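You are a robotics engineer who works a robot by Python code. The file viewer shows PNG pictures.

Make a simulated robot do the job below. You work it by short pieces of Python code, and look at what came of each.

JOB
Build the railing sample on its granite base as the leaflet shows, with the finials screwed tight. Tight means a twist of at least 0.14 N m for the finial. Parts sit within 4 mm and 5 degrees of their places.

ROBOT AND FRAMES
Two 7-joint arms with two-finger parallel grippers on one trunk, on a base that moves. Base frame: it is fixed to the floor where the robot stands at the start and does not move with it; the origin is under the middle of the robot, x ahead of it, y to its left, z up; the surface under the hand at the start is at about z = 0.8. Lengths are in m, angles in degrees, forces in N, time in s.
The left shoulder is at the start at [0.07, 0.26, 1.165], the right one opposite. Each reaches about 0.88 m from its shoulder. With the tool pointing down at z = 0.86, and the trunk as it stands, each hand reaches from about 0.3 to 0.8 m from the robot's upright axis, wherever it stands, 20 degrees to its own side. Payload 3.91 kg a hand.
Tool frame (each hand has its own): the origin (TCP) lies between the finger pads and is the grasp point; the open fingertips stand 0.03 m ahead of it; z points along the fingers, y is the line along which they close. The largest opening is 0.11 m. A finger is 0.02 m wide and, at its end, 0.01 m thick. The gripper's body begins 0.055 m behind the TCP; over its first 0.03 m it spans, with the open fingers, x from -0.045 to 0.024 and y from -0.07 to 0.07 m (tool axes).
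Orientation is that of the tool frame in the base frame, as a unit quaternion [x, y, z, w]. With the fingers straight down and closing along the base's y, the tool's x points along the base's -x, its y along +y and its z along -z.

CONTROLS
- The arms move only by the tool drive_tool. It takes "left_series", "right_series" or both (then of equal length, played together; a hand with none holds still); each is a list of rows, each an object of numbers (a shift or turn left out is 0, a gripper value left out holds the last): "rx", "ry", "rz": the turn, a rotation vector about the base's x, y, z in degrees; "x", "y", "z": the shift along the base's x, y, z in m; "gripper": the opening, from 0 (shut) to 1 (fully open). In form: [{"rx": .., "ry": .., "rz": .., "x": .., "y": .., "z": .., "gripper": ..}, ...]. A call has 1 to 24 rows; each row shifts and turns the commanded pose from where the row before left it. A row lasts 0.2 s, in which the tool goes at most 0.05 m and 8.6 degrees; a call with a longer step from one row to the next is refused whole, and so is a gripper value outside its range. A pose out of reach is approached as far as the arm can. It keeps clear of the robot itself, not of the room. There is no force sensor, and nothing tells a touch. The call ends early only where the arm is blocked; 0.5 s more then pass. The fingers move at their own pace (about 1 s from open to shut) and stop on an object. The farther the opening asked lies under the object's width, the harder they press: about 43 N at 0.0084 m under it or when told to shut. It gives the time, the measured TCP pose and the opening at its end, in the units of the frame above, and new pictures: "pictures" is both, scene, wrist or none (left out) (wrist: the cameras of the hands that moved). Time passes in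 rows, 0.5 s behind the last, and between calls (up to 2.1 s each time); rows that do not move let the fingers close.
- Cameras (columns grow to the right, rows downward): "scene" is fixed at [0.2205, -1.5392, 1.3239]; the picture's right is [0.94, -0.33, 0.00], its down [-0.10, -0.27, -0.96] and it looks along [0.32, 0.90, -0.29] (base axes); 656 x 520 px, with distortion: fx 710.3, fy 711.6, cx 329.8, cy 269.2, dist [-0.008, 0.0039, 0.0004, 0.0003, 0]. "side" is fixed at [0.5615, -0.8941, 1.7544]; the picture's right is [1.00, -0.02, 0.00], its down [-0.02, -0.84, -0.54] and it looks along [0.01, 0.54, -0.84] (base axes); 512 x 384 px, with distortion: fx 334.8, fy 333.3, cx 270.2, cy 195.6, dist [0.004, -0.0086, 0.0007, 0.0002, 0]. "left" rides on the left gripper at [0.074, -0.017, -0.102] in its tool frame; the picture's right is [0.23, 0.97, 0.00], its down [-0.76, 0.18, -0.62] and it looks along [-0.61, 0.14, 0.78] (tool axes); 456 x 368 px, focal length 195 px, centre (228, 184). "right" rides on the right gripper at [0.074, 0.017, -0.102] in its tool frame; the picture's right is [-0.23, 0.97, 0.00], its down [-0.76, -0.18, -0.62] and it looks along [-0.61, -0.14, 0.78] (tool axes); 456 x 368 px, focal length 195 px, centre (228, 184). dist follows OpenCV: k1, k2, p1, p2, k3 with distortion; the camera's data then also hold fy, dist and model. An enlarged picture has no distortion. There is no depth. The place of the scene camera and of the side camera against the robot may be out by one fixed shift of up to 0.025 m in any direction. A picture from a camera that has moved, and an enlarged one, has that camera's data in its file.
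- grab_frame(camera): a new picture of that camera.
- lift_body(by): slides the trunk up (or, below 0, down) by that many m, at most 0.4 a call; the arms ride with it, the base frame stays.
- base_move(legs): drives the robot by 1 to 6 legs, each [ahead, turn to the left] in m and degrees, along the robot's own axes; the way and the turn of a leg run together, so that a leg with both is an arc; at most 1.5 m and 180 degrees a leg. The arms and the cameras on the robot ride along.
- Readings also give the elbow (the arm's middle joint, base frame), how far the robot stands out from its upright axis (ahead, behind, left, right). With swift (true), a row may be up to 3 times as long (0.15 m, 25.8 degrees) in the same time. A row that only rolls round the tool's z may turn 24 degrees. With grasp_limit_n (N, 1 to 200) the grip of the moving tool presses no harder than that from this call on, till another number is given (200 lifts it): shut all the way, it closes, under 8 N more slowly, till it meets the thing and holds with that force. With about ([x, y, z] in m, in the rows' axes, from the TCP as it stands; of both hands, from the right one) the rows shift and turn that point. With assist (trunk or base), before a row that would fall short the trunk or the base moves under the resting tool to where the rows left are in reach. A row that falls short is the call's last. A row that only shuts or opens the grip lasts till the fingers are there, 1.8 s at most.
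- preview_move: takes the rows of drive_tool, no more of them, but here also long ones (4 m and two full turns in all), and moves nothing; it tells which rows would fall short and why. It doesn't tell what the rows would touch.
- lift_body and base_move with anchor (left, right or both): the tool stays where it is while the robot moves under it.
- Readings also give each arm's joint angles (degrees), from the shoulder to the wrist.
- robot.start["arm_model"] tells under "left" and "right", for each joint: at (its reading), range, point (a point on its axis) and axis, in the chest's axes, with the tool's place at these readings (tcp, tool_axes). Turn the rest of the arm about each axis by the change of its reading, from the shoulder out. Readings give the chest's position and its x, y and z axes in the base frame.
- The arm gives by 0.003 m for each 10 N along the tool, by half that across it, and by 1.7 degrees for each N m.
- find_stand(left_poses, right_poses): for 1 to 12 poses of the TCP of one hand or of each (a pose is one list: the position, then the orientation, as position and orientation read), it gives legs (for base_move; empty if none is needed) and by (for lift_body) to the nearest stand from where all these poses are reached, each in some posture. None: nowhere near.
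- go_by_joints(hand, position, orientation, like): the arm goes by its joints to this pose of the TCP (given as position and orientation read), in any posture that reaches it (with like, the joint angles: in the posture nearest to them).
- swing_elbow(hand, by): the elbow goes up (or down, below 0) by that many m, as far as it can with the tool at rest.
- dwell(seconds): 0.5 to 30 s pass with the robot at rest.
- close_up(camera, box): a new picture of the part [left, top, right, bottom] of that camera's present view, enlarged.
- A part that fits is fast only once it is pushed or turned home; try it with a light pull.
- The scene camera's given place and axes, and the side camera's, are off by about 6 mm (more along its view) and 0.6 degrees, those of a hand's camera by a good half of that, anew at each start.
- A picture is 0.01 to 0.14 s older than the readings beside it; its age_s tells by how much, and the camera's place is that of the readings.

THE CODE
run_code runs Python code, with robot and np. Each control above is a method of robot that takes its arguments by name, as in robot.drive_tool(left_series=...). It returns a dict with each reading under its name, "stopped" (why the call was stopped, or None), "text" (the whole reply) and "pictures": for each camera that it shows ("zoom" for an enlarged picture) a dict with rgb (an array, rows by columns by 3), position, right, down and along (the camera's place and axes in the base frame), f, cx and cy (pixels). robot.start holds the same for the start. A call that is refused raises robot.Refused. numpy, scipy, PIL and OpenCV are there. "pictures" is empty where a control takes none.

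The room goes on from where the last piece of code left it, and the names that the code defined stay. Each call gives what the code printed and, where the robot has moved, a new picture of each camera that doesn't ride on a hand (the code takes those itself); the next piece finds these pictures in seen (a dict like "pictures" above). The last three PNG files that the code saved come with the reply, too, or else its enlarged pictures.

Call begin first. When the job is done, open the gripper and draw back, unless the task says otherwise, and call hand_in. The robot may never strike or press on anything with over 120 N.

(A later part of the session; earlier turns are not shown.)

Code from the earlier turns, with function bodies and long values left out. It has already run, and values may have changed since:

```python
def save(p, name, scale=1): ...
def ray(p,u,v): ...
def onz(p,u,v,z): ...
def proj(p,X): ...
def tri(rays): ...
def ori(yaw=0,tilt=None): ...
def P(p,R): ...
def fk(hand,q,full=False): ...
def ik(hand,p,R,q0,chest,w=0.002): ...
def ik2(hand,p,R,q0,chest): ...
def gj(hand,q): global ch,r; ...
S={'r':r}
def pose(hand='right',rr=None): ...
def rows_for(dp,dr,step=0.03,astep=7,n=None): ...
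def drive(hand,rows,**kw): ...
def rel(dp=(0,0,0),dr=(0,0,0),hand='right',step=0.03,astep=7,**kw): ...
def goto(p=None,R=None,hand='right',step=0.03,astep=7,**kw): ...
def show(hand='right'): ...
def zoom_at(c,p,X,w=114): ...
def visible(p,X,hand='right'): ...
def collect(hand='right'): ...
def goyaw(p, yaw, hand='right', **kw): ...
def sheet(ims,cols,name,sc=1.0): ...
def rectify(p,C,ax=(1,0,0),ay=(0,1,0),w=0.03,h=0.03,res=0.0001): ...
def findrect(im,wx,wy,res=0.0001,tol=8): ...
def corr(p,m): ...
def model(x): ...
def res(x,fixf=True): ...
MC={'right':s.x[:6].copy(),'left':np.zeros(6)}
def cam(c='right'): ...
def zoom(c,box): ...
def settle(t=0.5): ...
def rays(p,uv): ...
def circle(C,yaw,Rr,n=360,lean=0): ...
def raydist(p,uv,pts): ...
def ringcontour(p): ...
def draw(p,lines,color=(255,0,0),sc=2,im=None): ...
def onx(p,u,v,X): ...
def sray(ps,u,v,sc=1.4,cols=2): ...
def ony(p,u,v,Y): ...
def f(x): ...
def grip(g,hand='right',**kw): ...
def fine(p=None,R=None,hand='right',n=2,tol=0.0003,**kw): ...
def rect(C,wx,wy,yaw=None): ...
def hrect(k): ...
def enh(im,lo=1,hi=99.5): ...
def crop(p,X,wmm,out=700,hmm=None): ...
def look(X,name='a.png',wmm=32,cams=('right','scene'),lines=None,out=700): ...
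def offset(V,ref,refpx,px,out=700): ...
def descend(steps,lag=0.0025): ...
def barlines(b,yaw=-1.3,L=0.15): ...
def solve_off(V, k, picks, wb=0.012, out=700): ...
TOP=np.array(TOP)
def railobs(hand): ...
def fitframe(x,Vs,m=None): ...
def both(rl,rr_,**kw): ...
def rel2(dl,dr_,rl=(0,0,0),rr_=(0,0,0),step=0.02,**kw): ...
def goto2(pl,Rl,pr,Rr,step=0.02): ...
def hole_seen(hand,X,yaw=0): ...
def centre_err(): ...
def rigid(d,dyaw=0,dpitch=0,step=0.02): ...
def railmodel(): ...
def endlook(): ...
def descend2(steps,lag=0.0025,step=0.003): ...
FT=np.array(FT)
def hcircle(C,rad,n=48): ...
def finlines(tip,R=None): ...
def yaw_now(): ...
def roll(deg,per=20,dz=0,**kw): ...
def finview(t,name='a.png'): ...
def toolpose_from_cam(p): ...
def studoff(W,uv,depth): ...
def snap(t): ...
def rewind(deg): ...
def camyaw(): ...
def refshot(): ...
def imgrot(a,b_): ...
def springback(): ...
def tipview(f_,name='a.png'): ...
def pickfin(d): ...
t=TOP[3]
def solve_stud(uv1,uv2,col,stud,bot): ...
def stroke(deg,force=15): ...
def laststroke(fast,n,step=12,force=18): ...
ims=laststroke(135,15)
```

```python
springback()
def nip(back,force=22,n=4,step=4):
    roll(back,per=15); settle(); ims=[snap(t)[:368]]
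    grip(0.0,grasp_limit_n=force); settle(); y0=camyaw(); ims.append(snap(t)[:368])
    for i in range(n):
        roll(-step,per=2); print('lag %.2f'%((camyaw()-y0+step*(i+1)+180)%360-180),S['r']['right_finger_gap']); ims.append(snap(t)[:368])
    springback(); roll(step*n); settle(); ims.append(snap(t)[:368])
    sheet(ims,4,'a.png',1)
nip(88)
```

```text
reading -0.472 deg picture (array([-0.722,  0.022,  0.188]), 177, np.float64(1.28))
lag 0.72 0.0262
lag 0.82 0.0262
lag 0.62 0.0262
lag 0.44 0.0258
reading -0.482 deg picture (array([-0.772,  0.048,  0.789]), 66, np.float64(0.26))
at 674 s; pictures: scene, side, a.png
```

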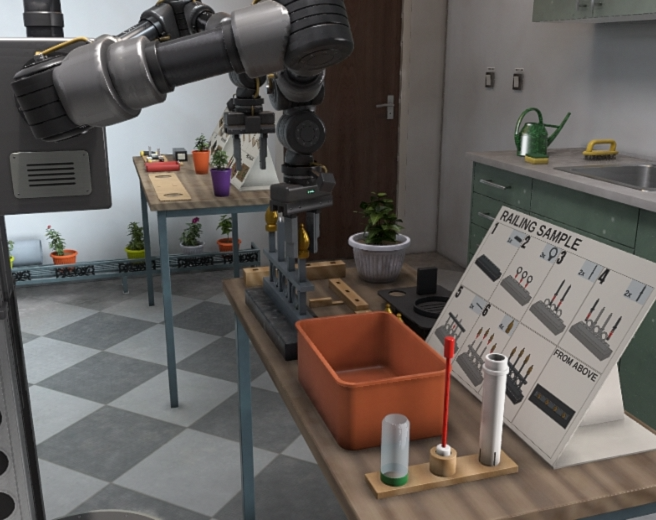

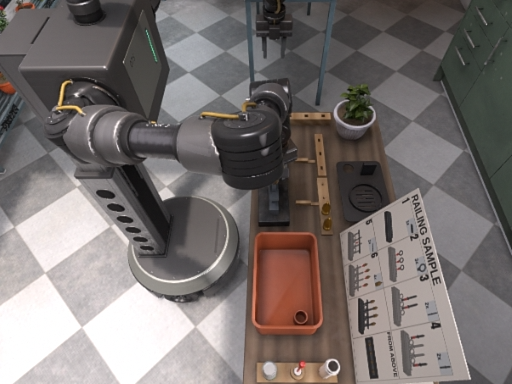

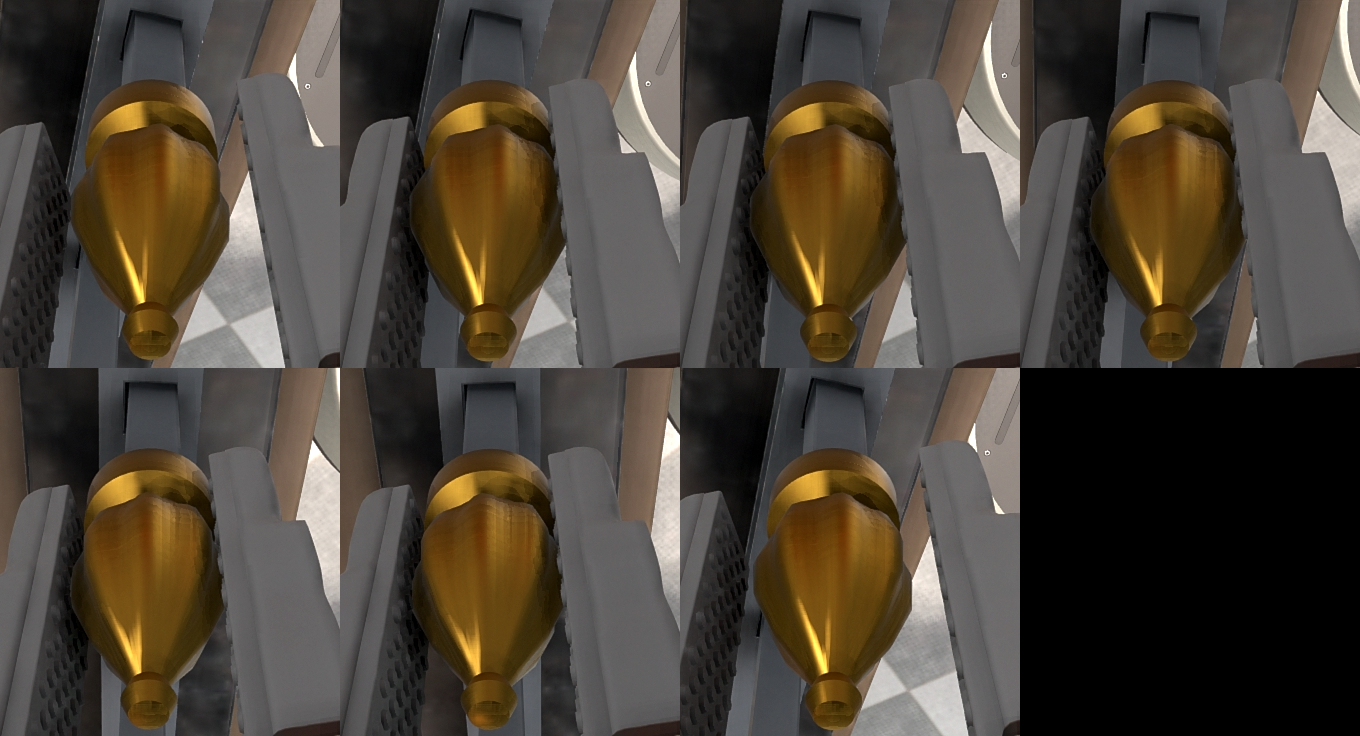

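```python
grip(0.42); rel([0,0,0.08],step=0.02)
goto([0.69,-0.34,1.09],ori(111.2))
sc0=corr(robot.start['pictures']['scene'],MC['scene']); sd0=corr(robot.start['pictures']['side'],MC['side'])
A=onz(sd0,339,232,0.80); Bq=tri([ray(sc0,501,205),ray(sd0,419,188)])[0]; Cq=onz(sc0,553,468,0.80); print(A,Bq,Cq)
n_=np.cross(Bq-A,Cq-A); n_/=np.linalg.norm(n_); n_*=np.sign(n_[2])
for k in (2,3):
    for yw in (66.2,111.2,246.2,291.2):
        R=ori(yw); c=np.array([FT[k][0],FT[k][1],0.843])
        pts=[c+R.apply(v) for v in [(a,b,-0.055) for a in (-0.045,0.024) for b in (-0.07,0.07)]+[(0.10,b,-0.085) for b in (0,0.035)]+[(a,b,0.03) for a in (-0.01,0.01) for b in (-0.036,0.036)]]
        print(k,yw,'leaflet clearance',round(min((q-A)@n_ for q in pts),3),'camera',(c+R.apply((0.09,0.017,-0.085))).round(3))
```

```text
[ 0.7737 -0.4189  0.8   ] [ 0.9219 -0.4329  1.0696] [ 0.7686 -0.8362  0.8   ]
2 66.2 leaflet clearance 0.008 camera [ 0.684 -0.428  0.928]
2 111.2 leaflet clearance 0.008 camera [ 0.752 -0.442  0.928]
2 246.2 leaflet clearance 0.008 camera [ 0.788 -0.277  0.928]
2 291.2 leaflet clearance 0.008 camera [ 0.719 -0.262  0.928]
3 66.2 leaflet clearance 0.008 camera [ 0.683 -0.483  0.928]
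3 111.2 leaflet clearance 0.008 camera [ 0.751 -0.497  0.928]
3 246.2 leaflet clearance 0.008 camera [ 0.786 -0.332  0.928]
3 291.2 leaflet clearance 0.008 camera [ 0.718 -0.317  0.928]
at 677 s; pictures: scene, side
```

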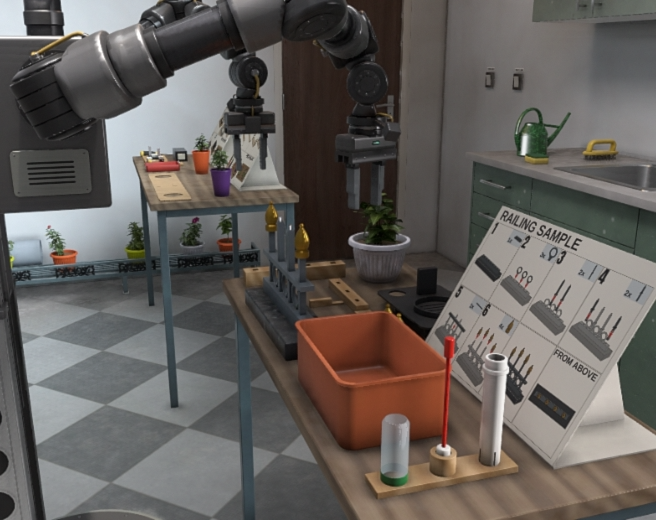

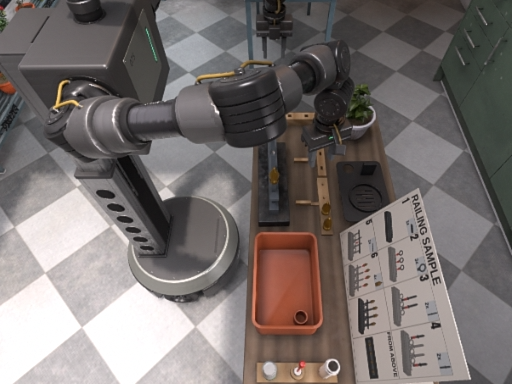

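```python
f_=FT[2]
goto(f_+[0,0,0.08],ori(111.2)); fine(f_+[0,0,0.02],ori(111.2),n=1); settle(); show(); z=tipview(f_)
```

```text
right [ 0.7378 -0.3502  0.8891] yaw,ry,rx [111.19   0.1   -0.35] gap 0.046 q [91.4, 10.8, -126.0, 64.1, -57.8, 16.0, 35.1] chest z 1.2735 t 680.8
at 681 s; pictures: scene, side, a.png
```

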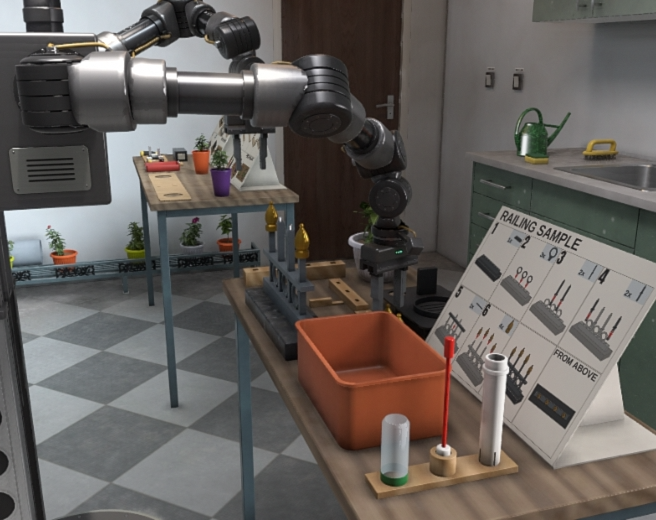

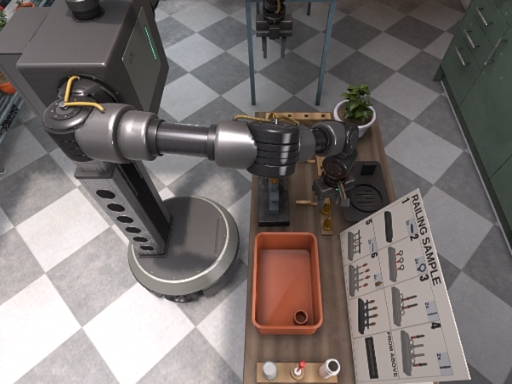

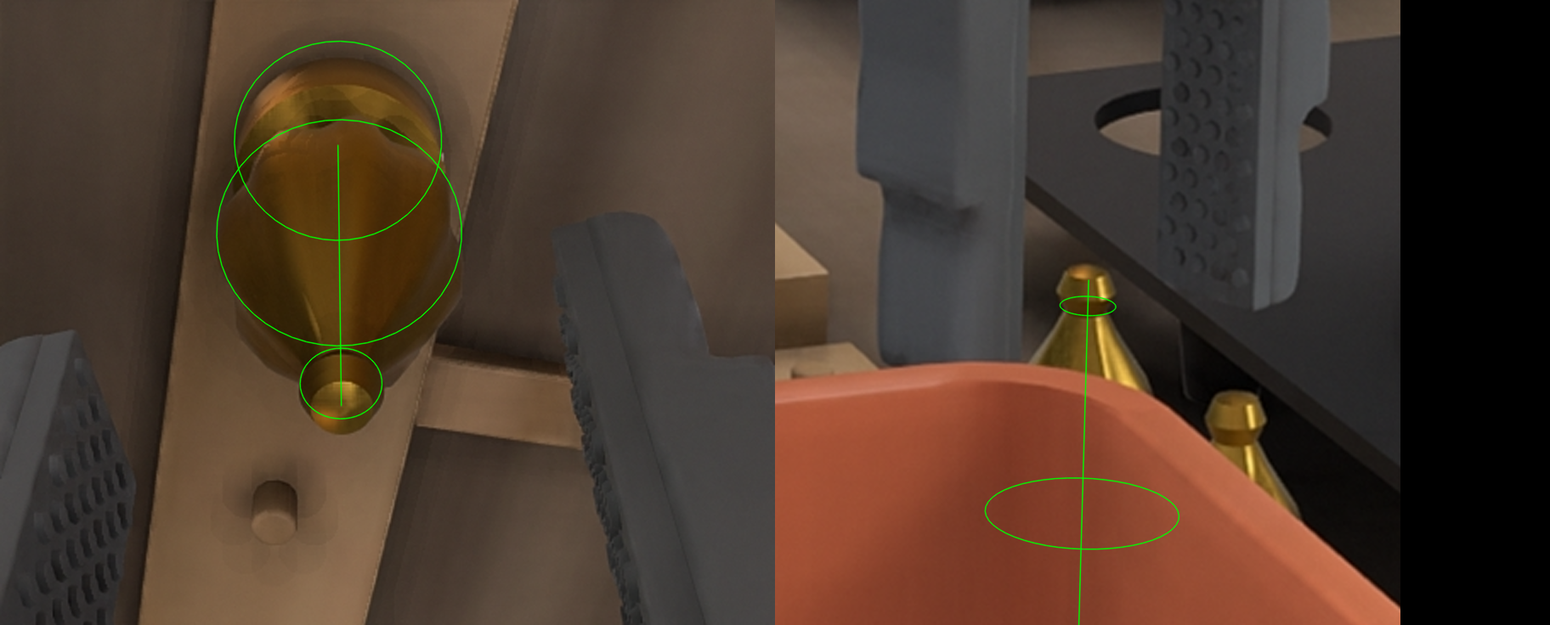

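```python
pickfin([-0.0005,-0.0006,-0.046])
t=TOP[1]
goto([0.70,-0.30,1.10],ori(150)); goto([t[0],t[1],1.105],ori(180)); fine([t[0],t[1]-0.001,t[2]+0.034+0.039],ori(180),n=1); settle(); show()
W1=finview(t); roll(76,per=10); settle(); show(); W2=finview(t,'b.png')
```

```text
right [ 0.7362 -0.3521  0.8439] yaw,ry,rx [111.19   0.1   -0.35] gap 0.046 q [87.1, 9.4, -126.9, 59.5, -55.6, 15.2, 33.4] chest z 1.2662 t 682.6
0.026
right [ 0.5683 -0.1937  1.0958] yaw,ry,rx [-180.     -0.11   -0.  ] gap 0.026 q [118.7, 4.5, -110.2, 107.9, -64.4, 21.8, 12.3] chest z 1.2654 t 693.0
right [ 0.5684 -0.1943  1.0947] yaw,ry,rx [-104.22    0.02   -0.16] gap 0.026 q [123.7, 2.5, -117.2, 108.6, -55.6, 24.2, -61.5] chest z 1.2649 t 695.5
at 696 s; pictures: scene, side, a.png, b.png
```

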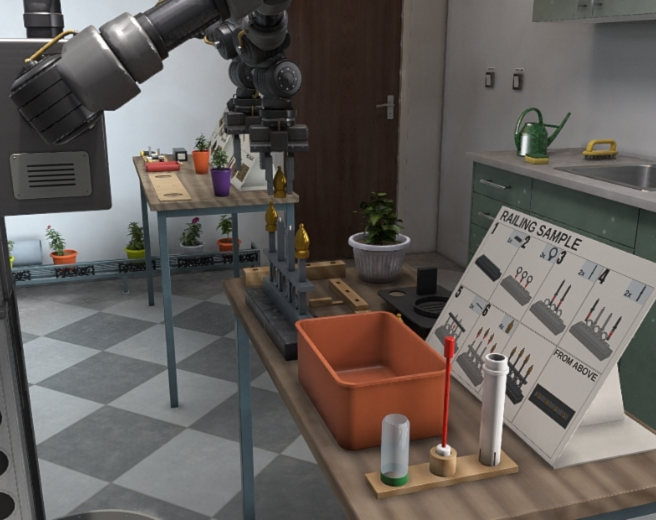

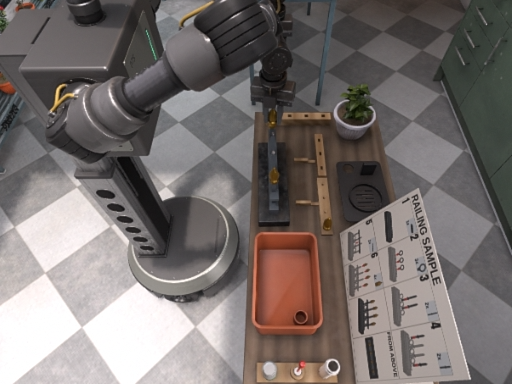

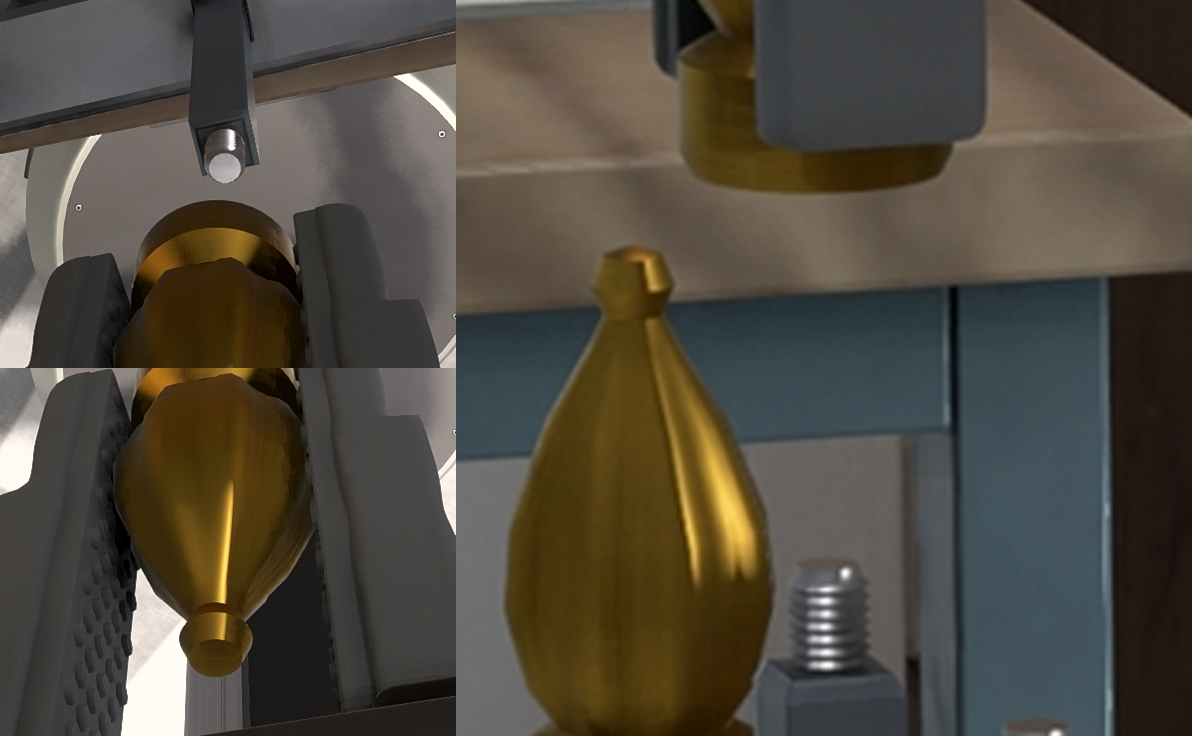

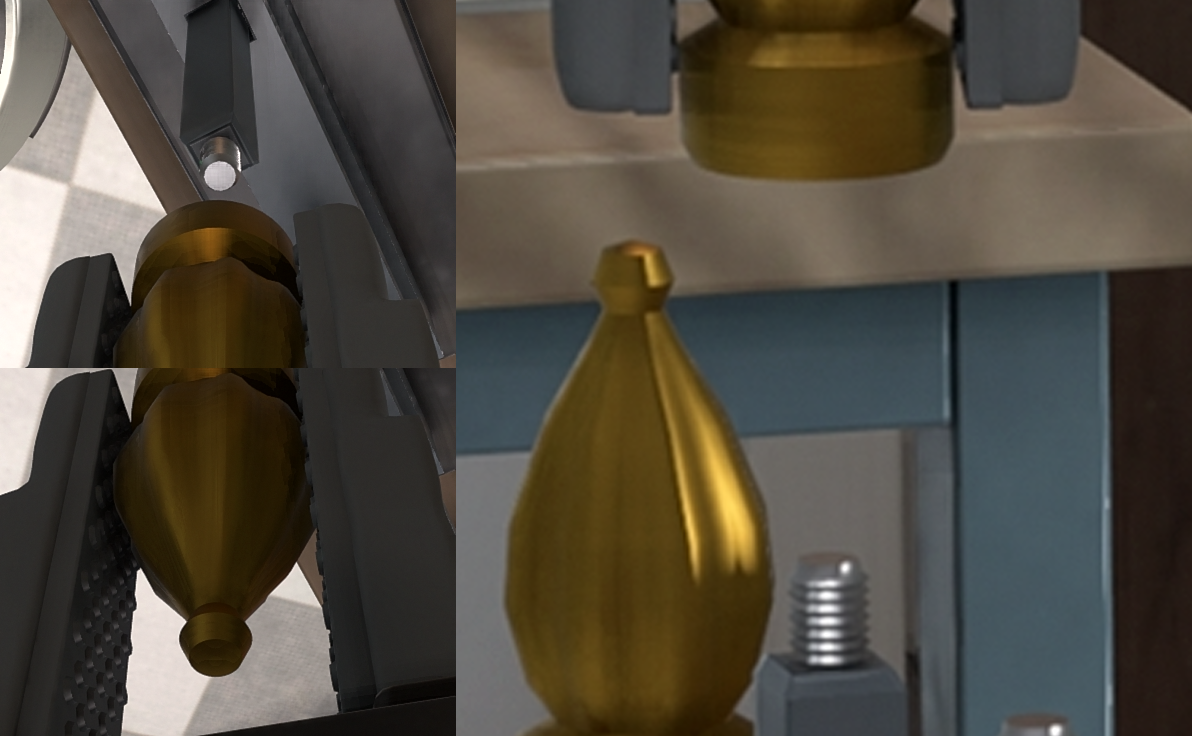

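```python
d=solve_stud((224,166),(220,175),(817,110),(827,559),181)
rel(d,step=0.008); settle(); show(); W3=finview(t)
```

```text
gap 39.3 wrist [-0.0857 -1.4102] [-0.1516 -1.8521] scene dx at equal y 0.15
move -0.29327249132444994 -1.6311703415489571
right [ 0.5685 -0.1956  1.0585] yaw,ry,rx [-104.29    0.02   -0.16] gap 0.026 q [119.4, 1.7, -119.0, 109.0, -54.7, 19.3, -61.2] chest z 1.2649 t 697.3
at 697 s; pictures: scene, side, a.png
```

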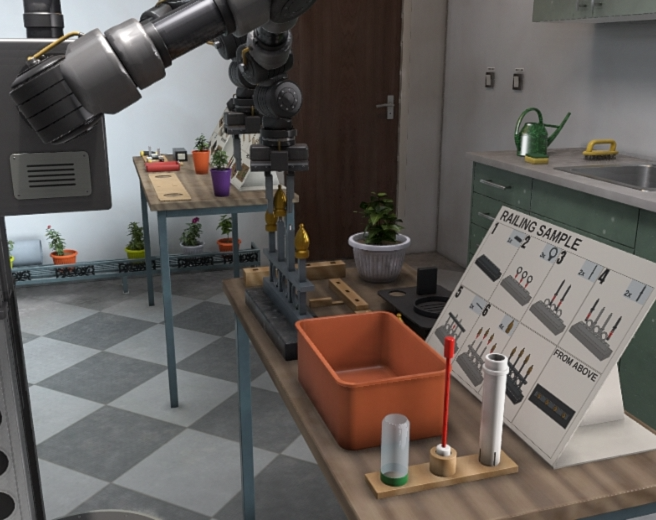

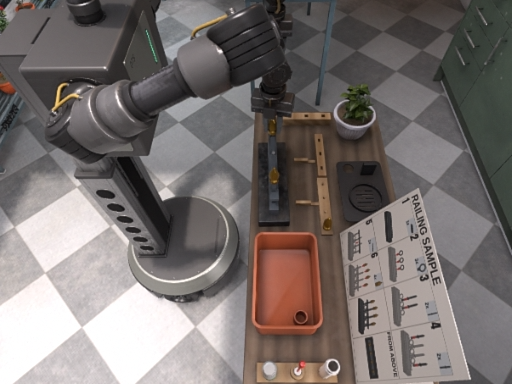

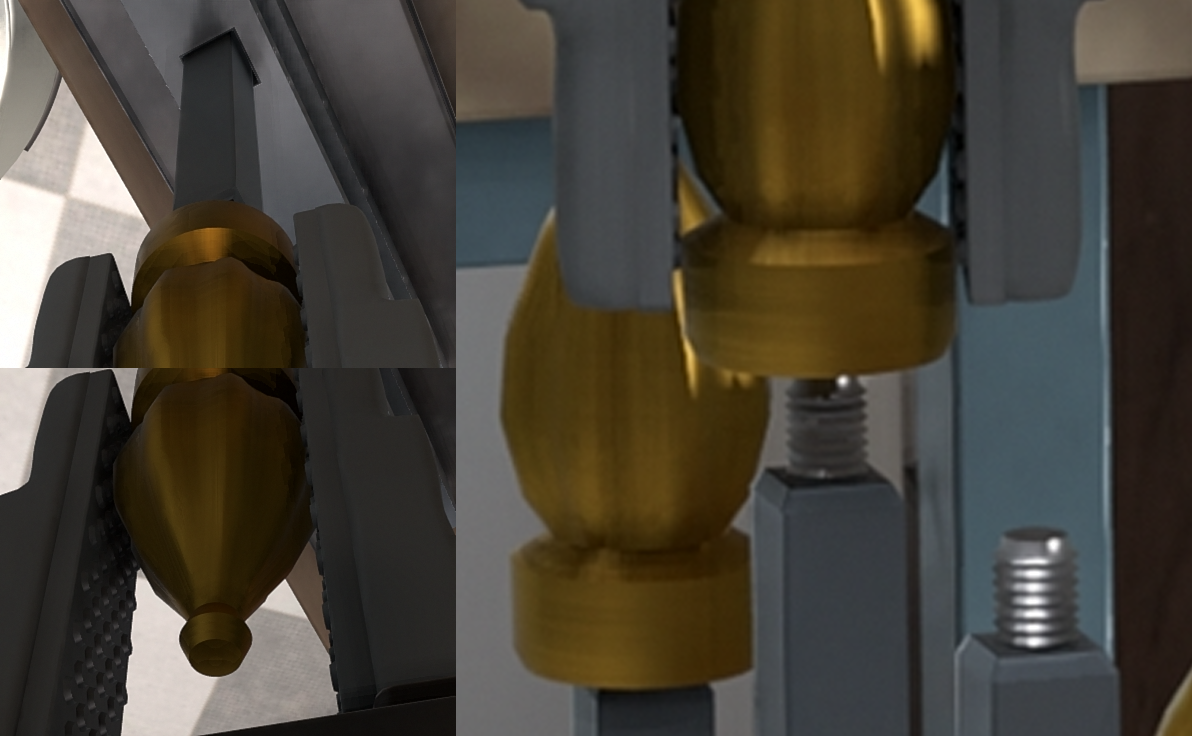

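```python
rel([0.0004,0,0])
lag=descend([0.003,0.002,0.002,0.002,0.001,0.001],lag=0.0016)
settle(); show(); ims=[snap(t)]
if pose()[0][2]<t[2]+0.0315:
    for i in range(4):
        roll(-55,per=8); print(pose()[0],round(yaw_now(),1),S['r']['right_finger_gap'],S['r']['right_joint angles']); ims.append(snap(t))
sheet(ims,5,'a.png',0.9)
```

```text
[ 0.5686 -0.1943  1.0569] lag 1.4
[ 0.5685 -0.1957  1.0544] lag 0.9
[ 0.5679 -0.1957  1.0519] lag 0.4
[ 0.5679 -0.1955  1.0519] lag 2.4
right [ 0.5678 -0.1954  1.0519] yaw,ry,rx [-104.29    0.02   -0.16] gap 0.026 q [118.6, 1.6, -119.3, 108.8, -54.6, 18.6, -61.4] chest z 1.2649 t 700.2
[ 0.5682 -0.1953  1.0507] 200.9 0.026 [115.5, 3.0, -114.7, 108.2, -60.5, 17.1, -8.0]
[ 0.5691 -0.196   1.0514] 145.9 0.026 [111.9, 4.5, -109.4, 107.9, -66.7, 15.1, 45.6]
[ 0.568  -0.1956  1.0511] 90.8 0.026 [110.8, 4.5, -108.2, 107.5, -68.4, 14.6, 100.5]
[ 0.5668 -0.1957  1.051 ] 35.7 0.026 [110.4, 4.9, -107.3, 107.2, -69.4, 15.1, 155.0]
at 707 s; pictures: scene, side, a.png
```

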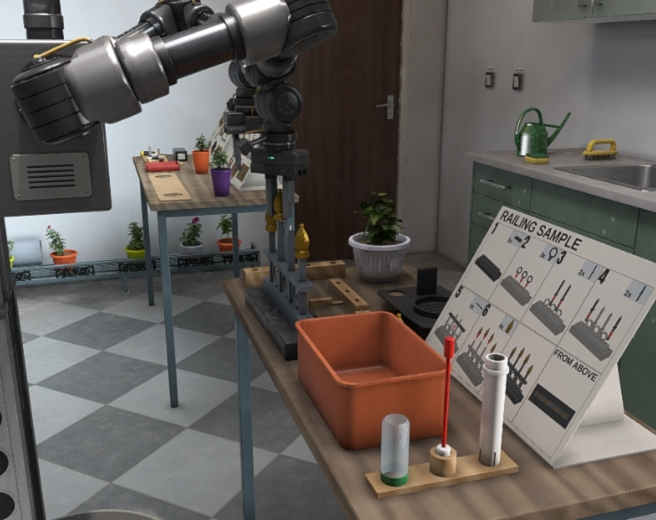

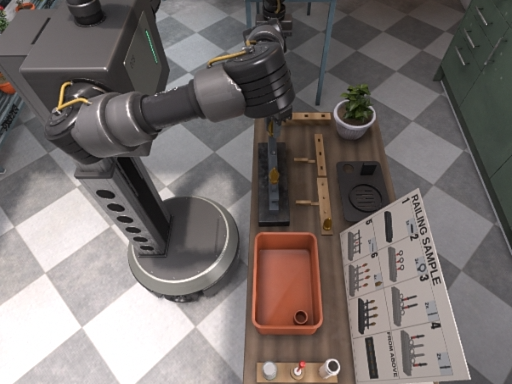

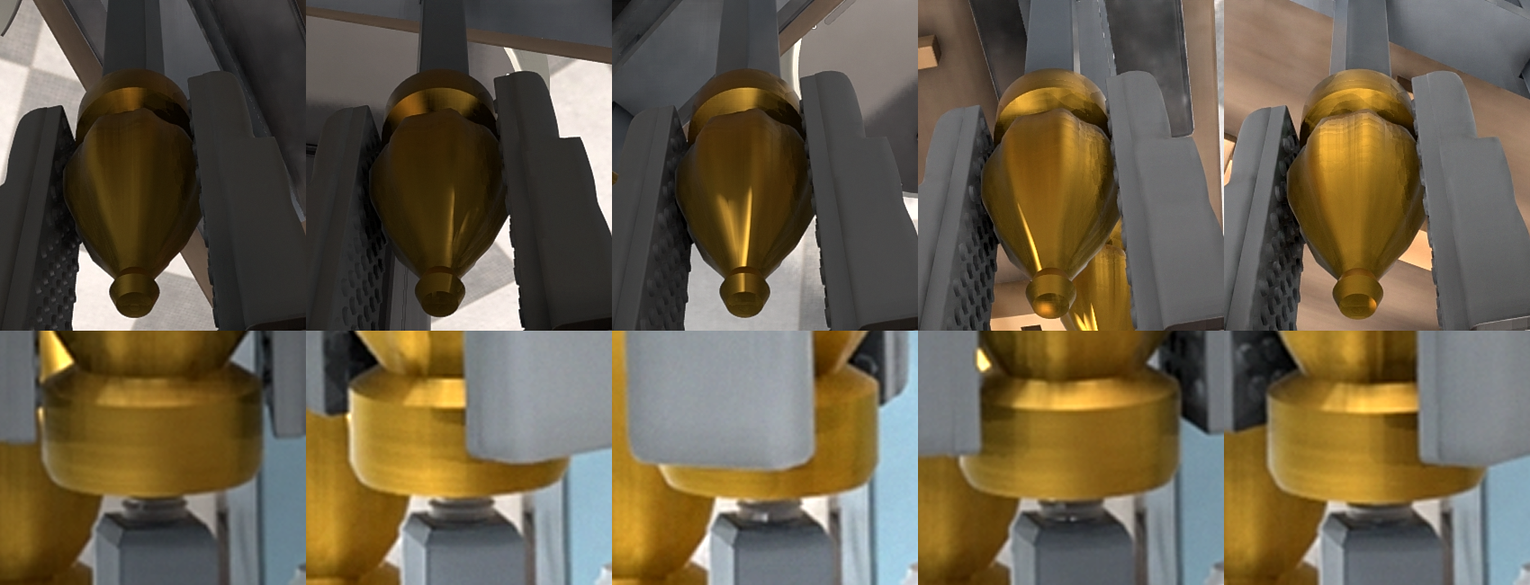

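```python
rel([0,0,0.001]); ims=[]
for i in range(3):
    if not rewind(315): break
    show()
    if not stroke(315): break
    ims.append(snap(t))
sheet(ims,3,'a.png',1)
```

```text
right [ 0.5671 -0.1956  1.0499] yaw,ry,rx [-9.29 -0.12  0.1 ] gap 0.0367 q [125.7, -3.2, -130.6, 109.9, -39.7, 21.0, -152.4] chest z 1.2658 t 713.7
stroke 315 [ 0.5703 -0.1965  1.048 ] 35.6 gap 0.0262 0.0262 [108.3, 5.3, -104.8, 106.7, -72.4, 13.9, 154.3]
right [ 0.5686 -0.1968  1.0488] yaw,ry,rx [-9.29  0.01 -0.11] gap 0.0372 q [125.7, -3.2, -130.9, 109.9, -39.4, 21.0, -152.5] chest z 1.2653 t 729.1
stroke 315 [ 0.5691 -0.1956  1.0481] 35.9 gap 0.0262 0.0259 [108.8, 5.1, -106.2, 106.8, -70.8, 14.0, 154.3]
right [ 0.569  -0.196   1.0485] yaw,ry,rx [-9.06  0.01 -0.11] gap 0.0369 q [124.6, -2.6, -129.6, 109.7, -41.3, 20.5, -153.2] chest z 1.2665 t 744.4
stroke 315 [ 0.5694 -0.1958  1.0471] 35.9 gap 0.0263 0.0263 [109.2, 4.9, -107.1, 107.1, -69.8, 14.0, 154.7]
at 754 s; pictures: scene, side, a.png
```

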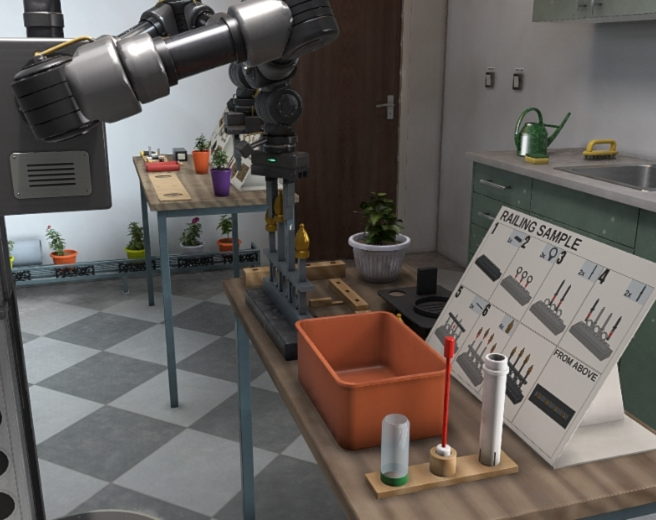

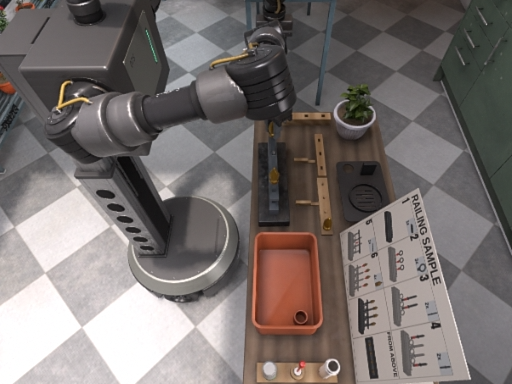

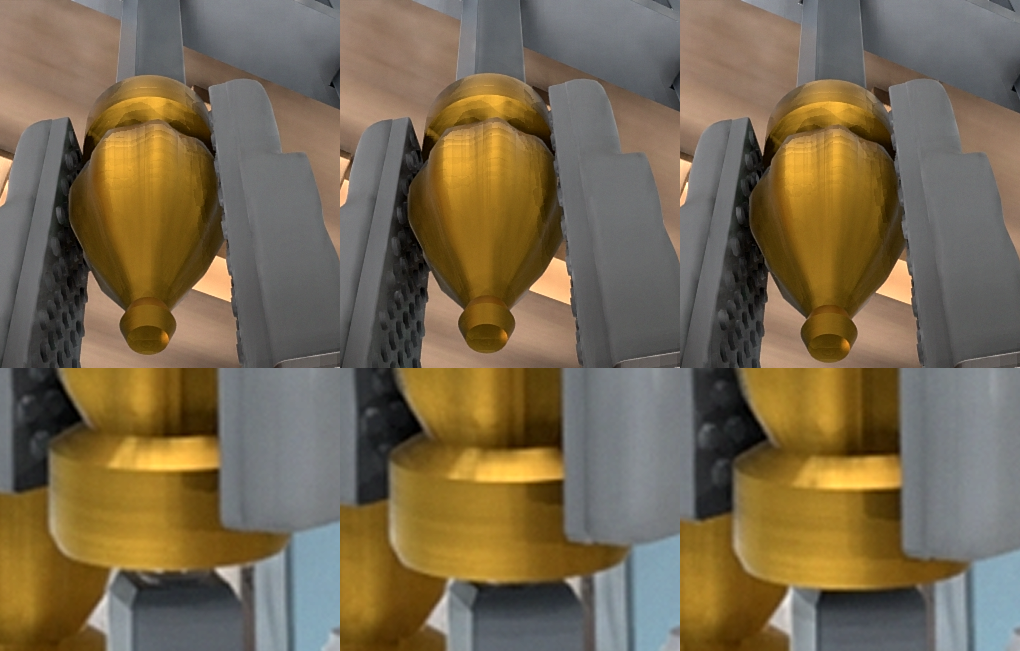

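```python
rewind(315); ims=laststroke(183,11)
springback()
sheet([ims[0]]+ims[1:][-7:],4,'a.png',1)
```

```text
195 lag 0.27 0.0258 [ 0.5672 -0.1957  1.0459]
207 lag 0.08 0.0258 [ 0.567  -0.1957  1.0459]
219 lag 0.03 0.0258 [ 0.5669 -0.1958  1.0458]
231 lag 0.07 0.0258 [ 0.567  -0.1959  1.0458]
243 lag 0.01 0.0258 [ 0.5671 -0.1961  1.0458]
255 lag 0.22 0.0258 [ 0.5672 -0.1959  1.0457]
267 lag 0.08 0.0257 [ 0.567  -0.1963  1.0457]
279 lag 0.33 0.0258 [ 0.567  -0.1961  1.0457]
291 lag 0.46 0.0259 [ 0.5674 -0.1961  1.0461]
303 lag 0.54 0.026 [ 0.5686 -0.1954  1.048 ]
reading -0.161 deg picture (array([-0.302, -0.062, -0.62 ]), 130, np.float64(0.53))
at 779 s; pictures: scene, side, a.png
```

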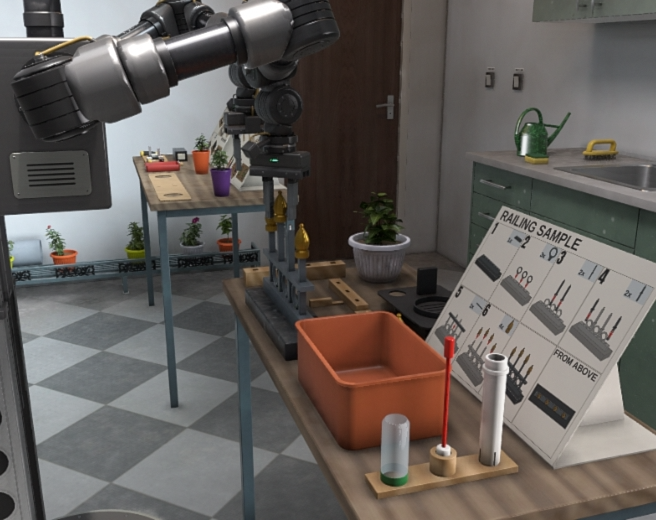

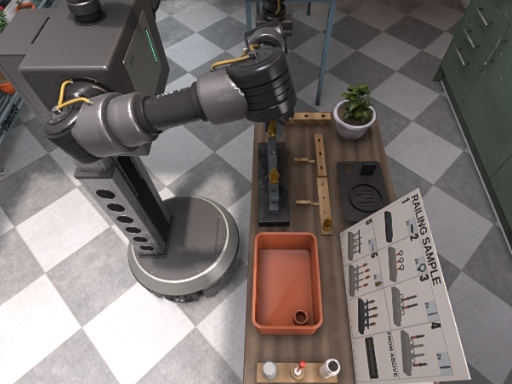

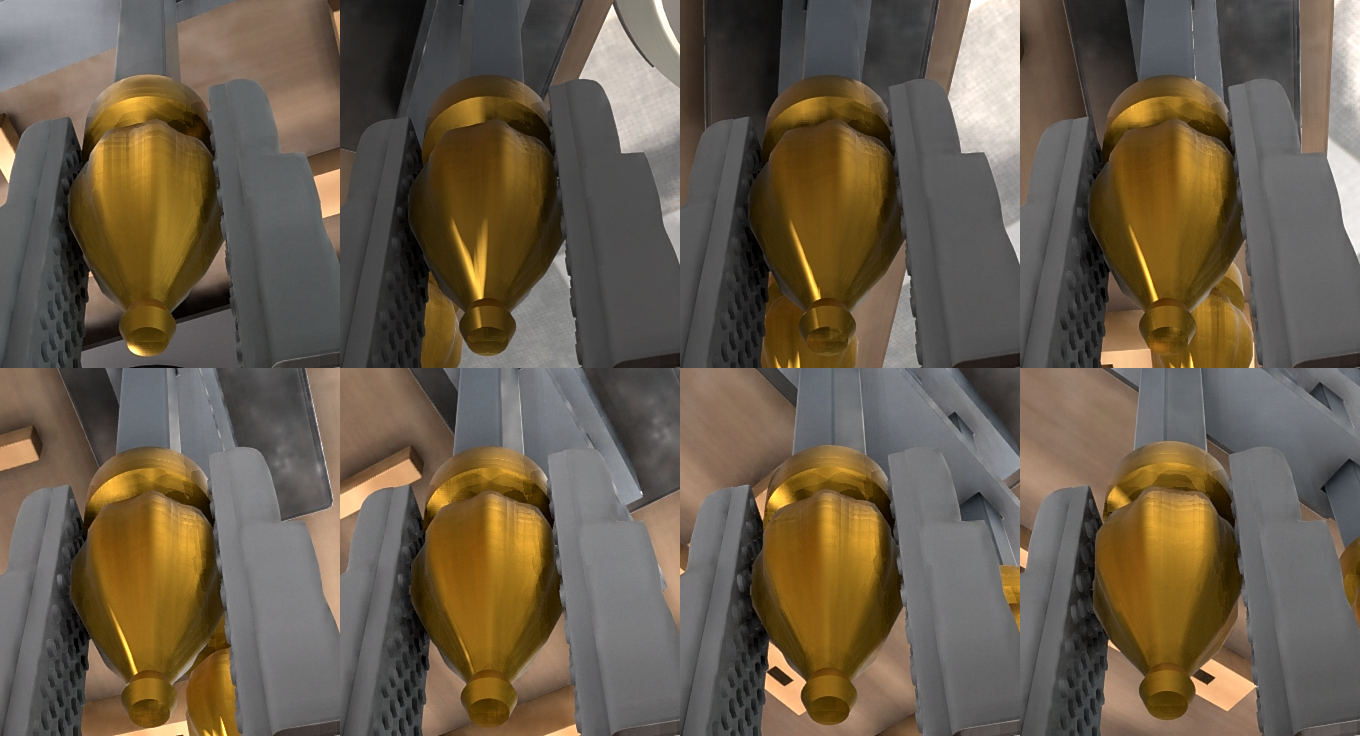

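```python
nip(66)
```

```text
lag 0.51 0.0264
lag 0.86 0.0264
lag 0.25 0.026
lag 0.48 0.0259
reading -0.144 deg picture (array([-0.378,  0.949,  0.048]), 69, np.float64(0.45))
at 789 s; pictures: scene, side, a.png
```

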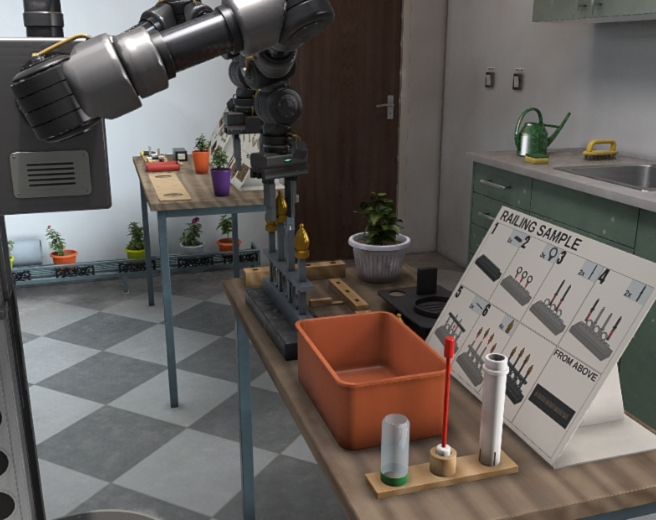

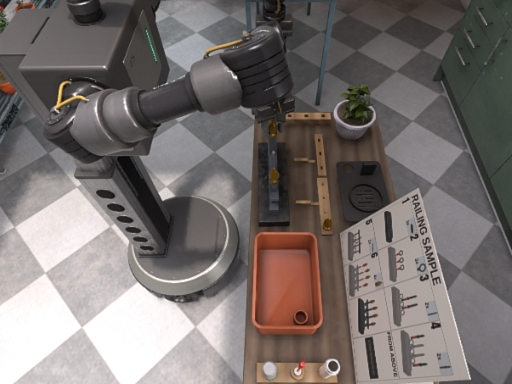

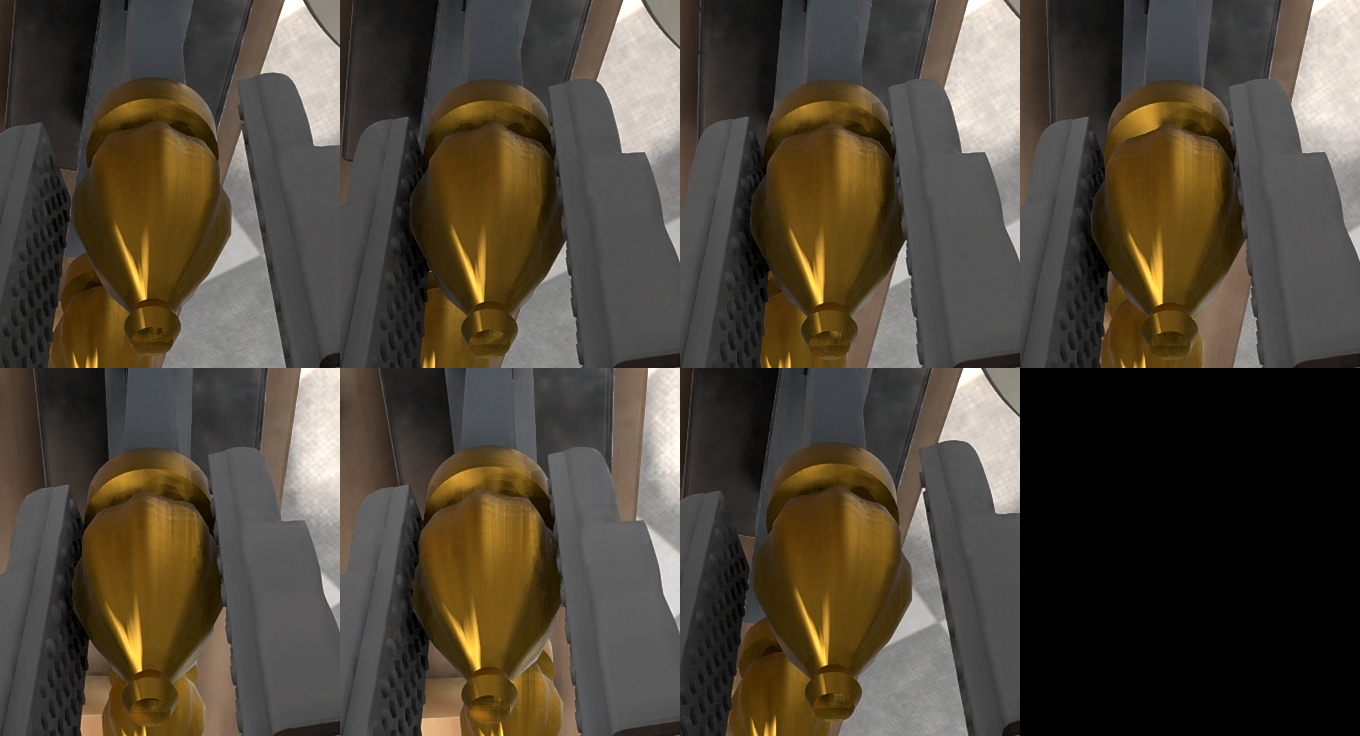

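```python
nip(37,force=24,n=2,step=3)
```

```text
lag 0.73 0.0258
lag 0.38 0.0262
reading -0.454 deg picture (array([-1.112, -0.712,  0.25 ]), 36, np.float64(0.2))
at 798 s; pictures: scene, side, a.png
```

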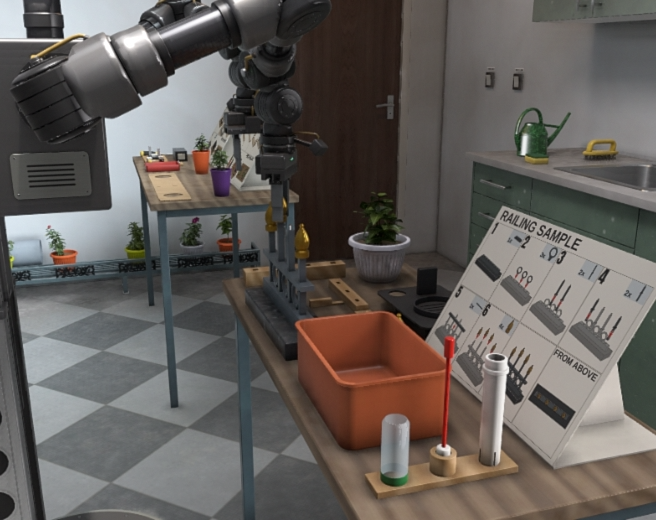

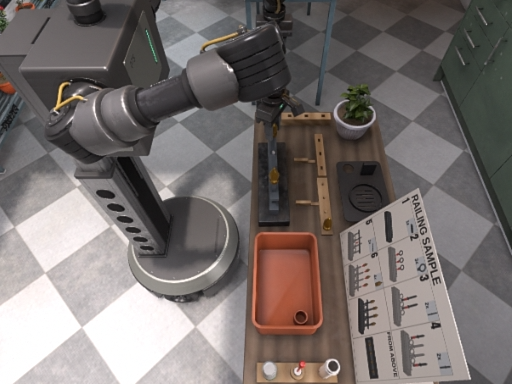

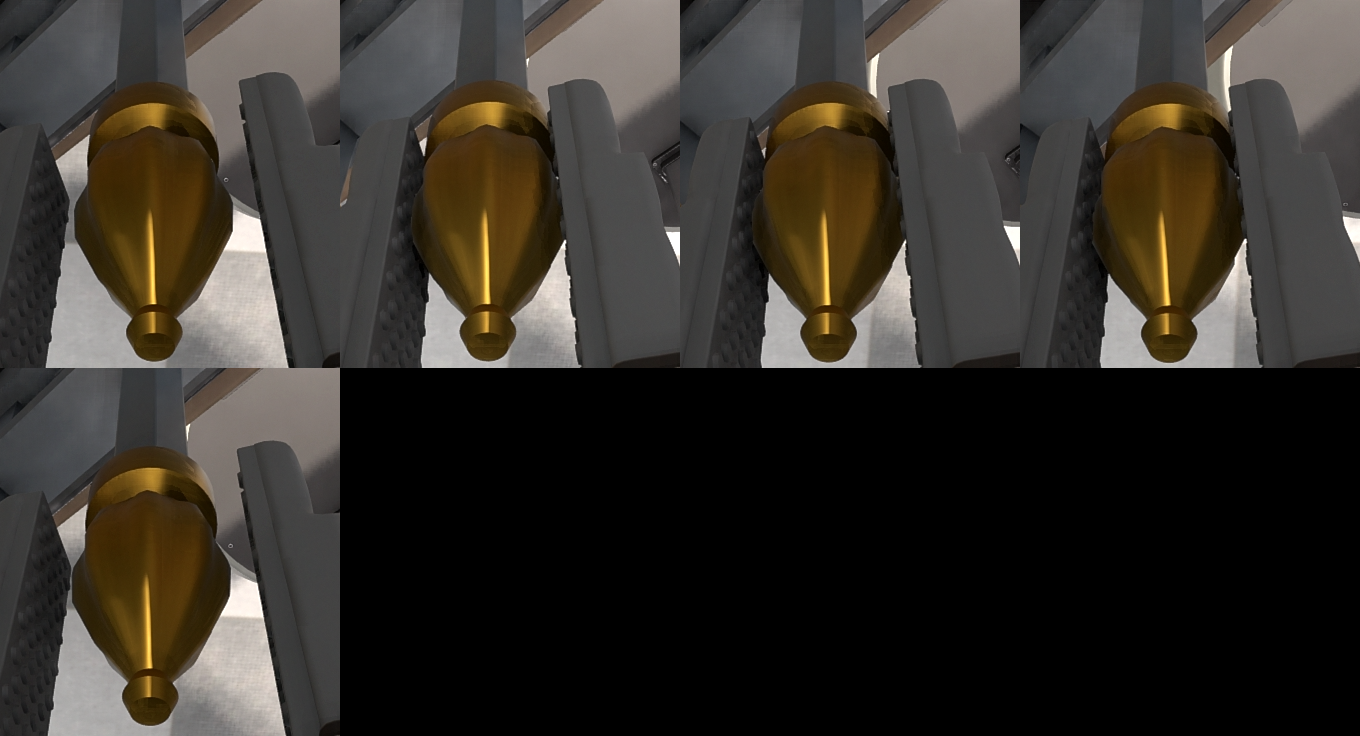

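```python
grip(0.42); rel([0,0,0.075],step=0.02); goto([0.68,-0.27,1.12],ori(120)); goto([0.71,-0.38,1.03],ori(111.2)); grip(0.38)
f_=FT[3]
goto(f_+[0,0,0.08],ori(111.2)); fine(f_+[0,0,0.02],ori(111.2),n=1); settle(); show(); z=tipview(f_)
save(zoom('side',[290,160,390,260]),'b.png',1.5)
```

```text
right [ 0.7344 -0.4082  0.8906] yaw,ry,rx [111.51  -0.03  -0.16] gap 0.0419 q [92.7, 17.7, -126.1, 67.2, -57.8, 15.2, 30.5] chest z 1.2678 t 806.8
at 807 s; pictures: scene, side, a.png, b.png
```

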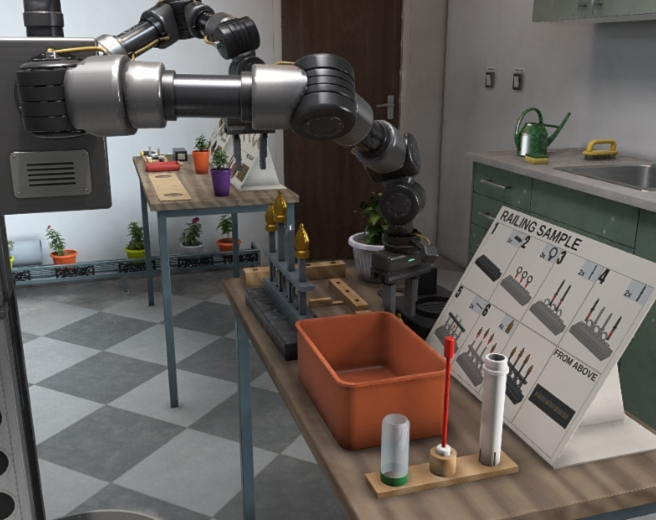

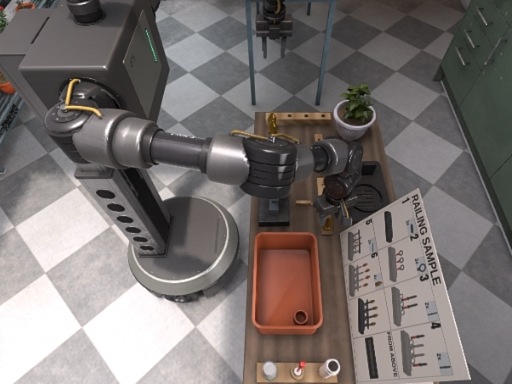

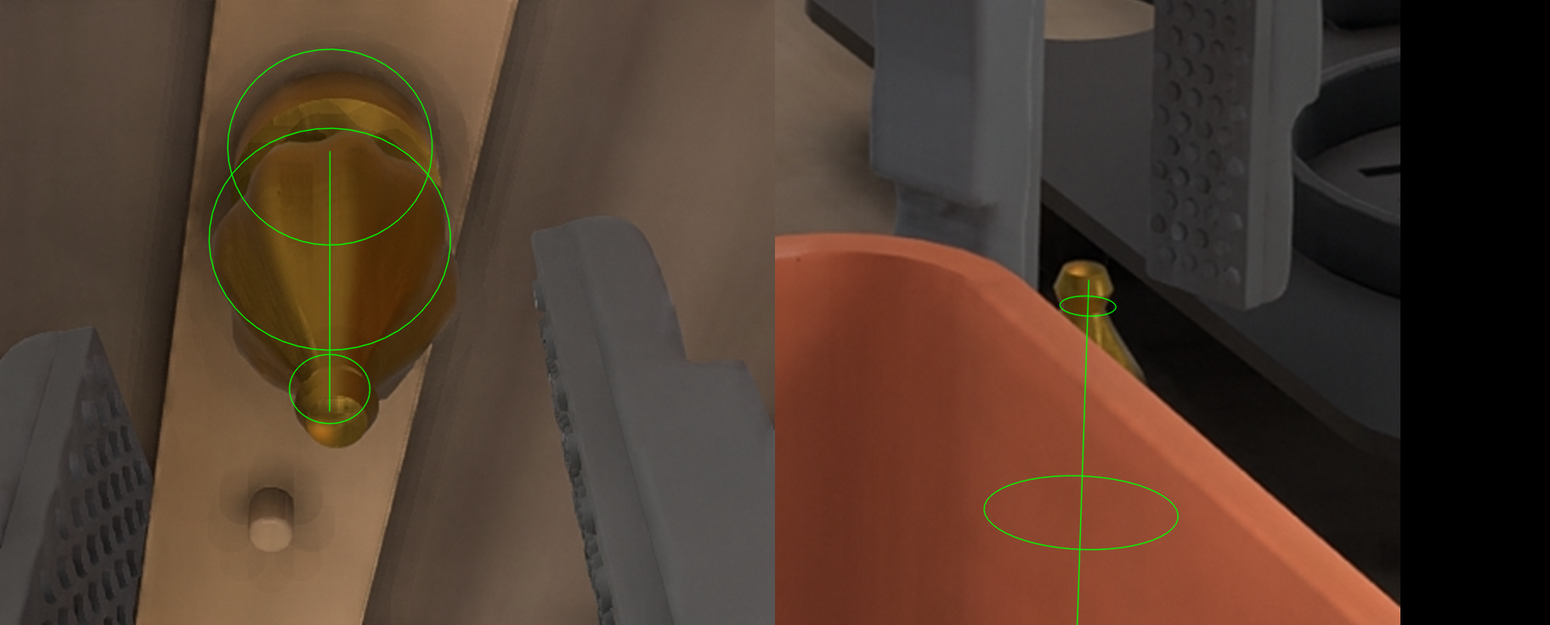

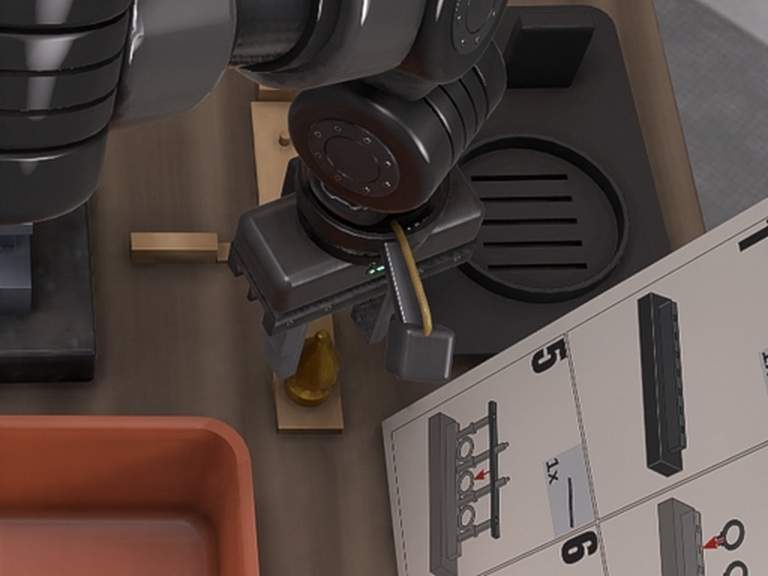

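```python
pickfin([-0.0005,0.0013,-0.047])
t=TOP[2]
goto([0.70,-0.35,1.10],ori(130)); goto([0.64,t[1],1.105],ori(180)); goto([t[0],t[1]-0.001,1.105],ori(180)); fine([t[0],t[1]-0.0015,t[2]+0.034+0.039],ori(180),n=1); settle(); show()
W1=finview(t); roll(76,per=10); settle(); show(); W2=finview(t,'b.png')
```

```text
right [ 0.7345 -0.4054  0.8441] yaw,ry,rx [111.51  -0.03  -0.16] gap 0.0419 q [87.0, 16.4, -124.7, 61.7, -56.7, 13.3, 27.6] chest z 1.2628 t 808.6
0.0262
right [ 0.5683 -0.2678  1.0927] yaw,ry,rx [-180.      0.     -0.11] gap 0.0262 q [120.3, 14.7, -113.6, 115.6, -63.9, 20.0, 8.2] chest z 1.2641 t 819.3
right [ 0.568  -0.2676  1.0937] yaw,ry,rx [-104.22    0.05    0.25] gap 0.0262 q [123.4, 13.5, -118.5, 116.0, -58.2, 20.8, -66.7] chest z 1.2646 t 821.9
at 822 s; pictures: scene, side, a.png, b.png
```

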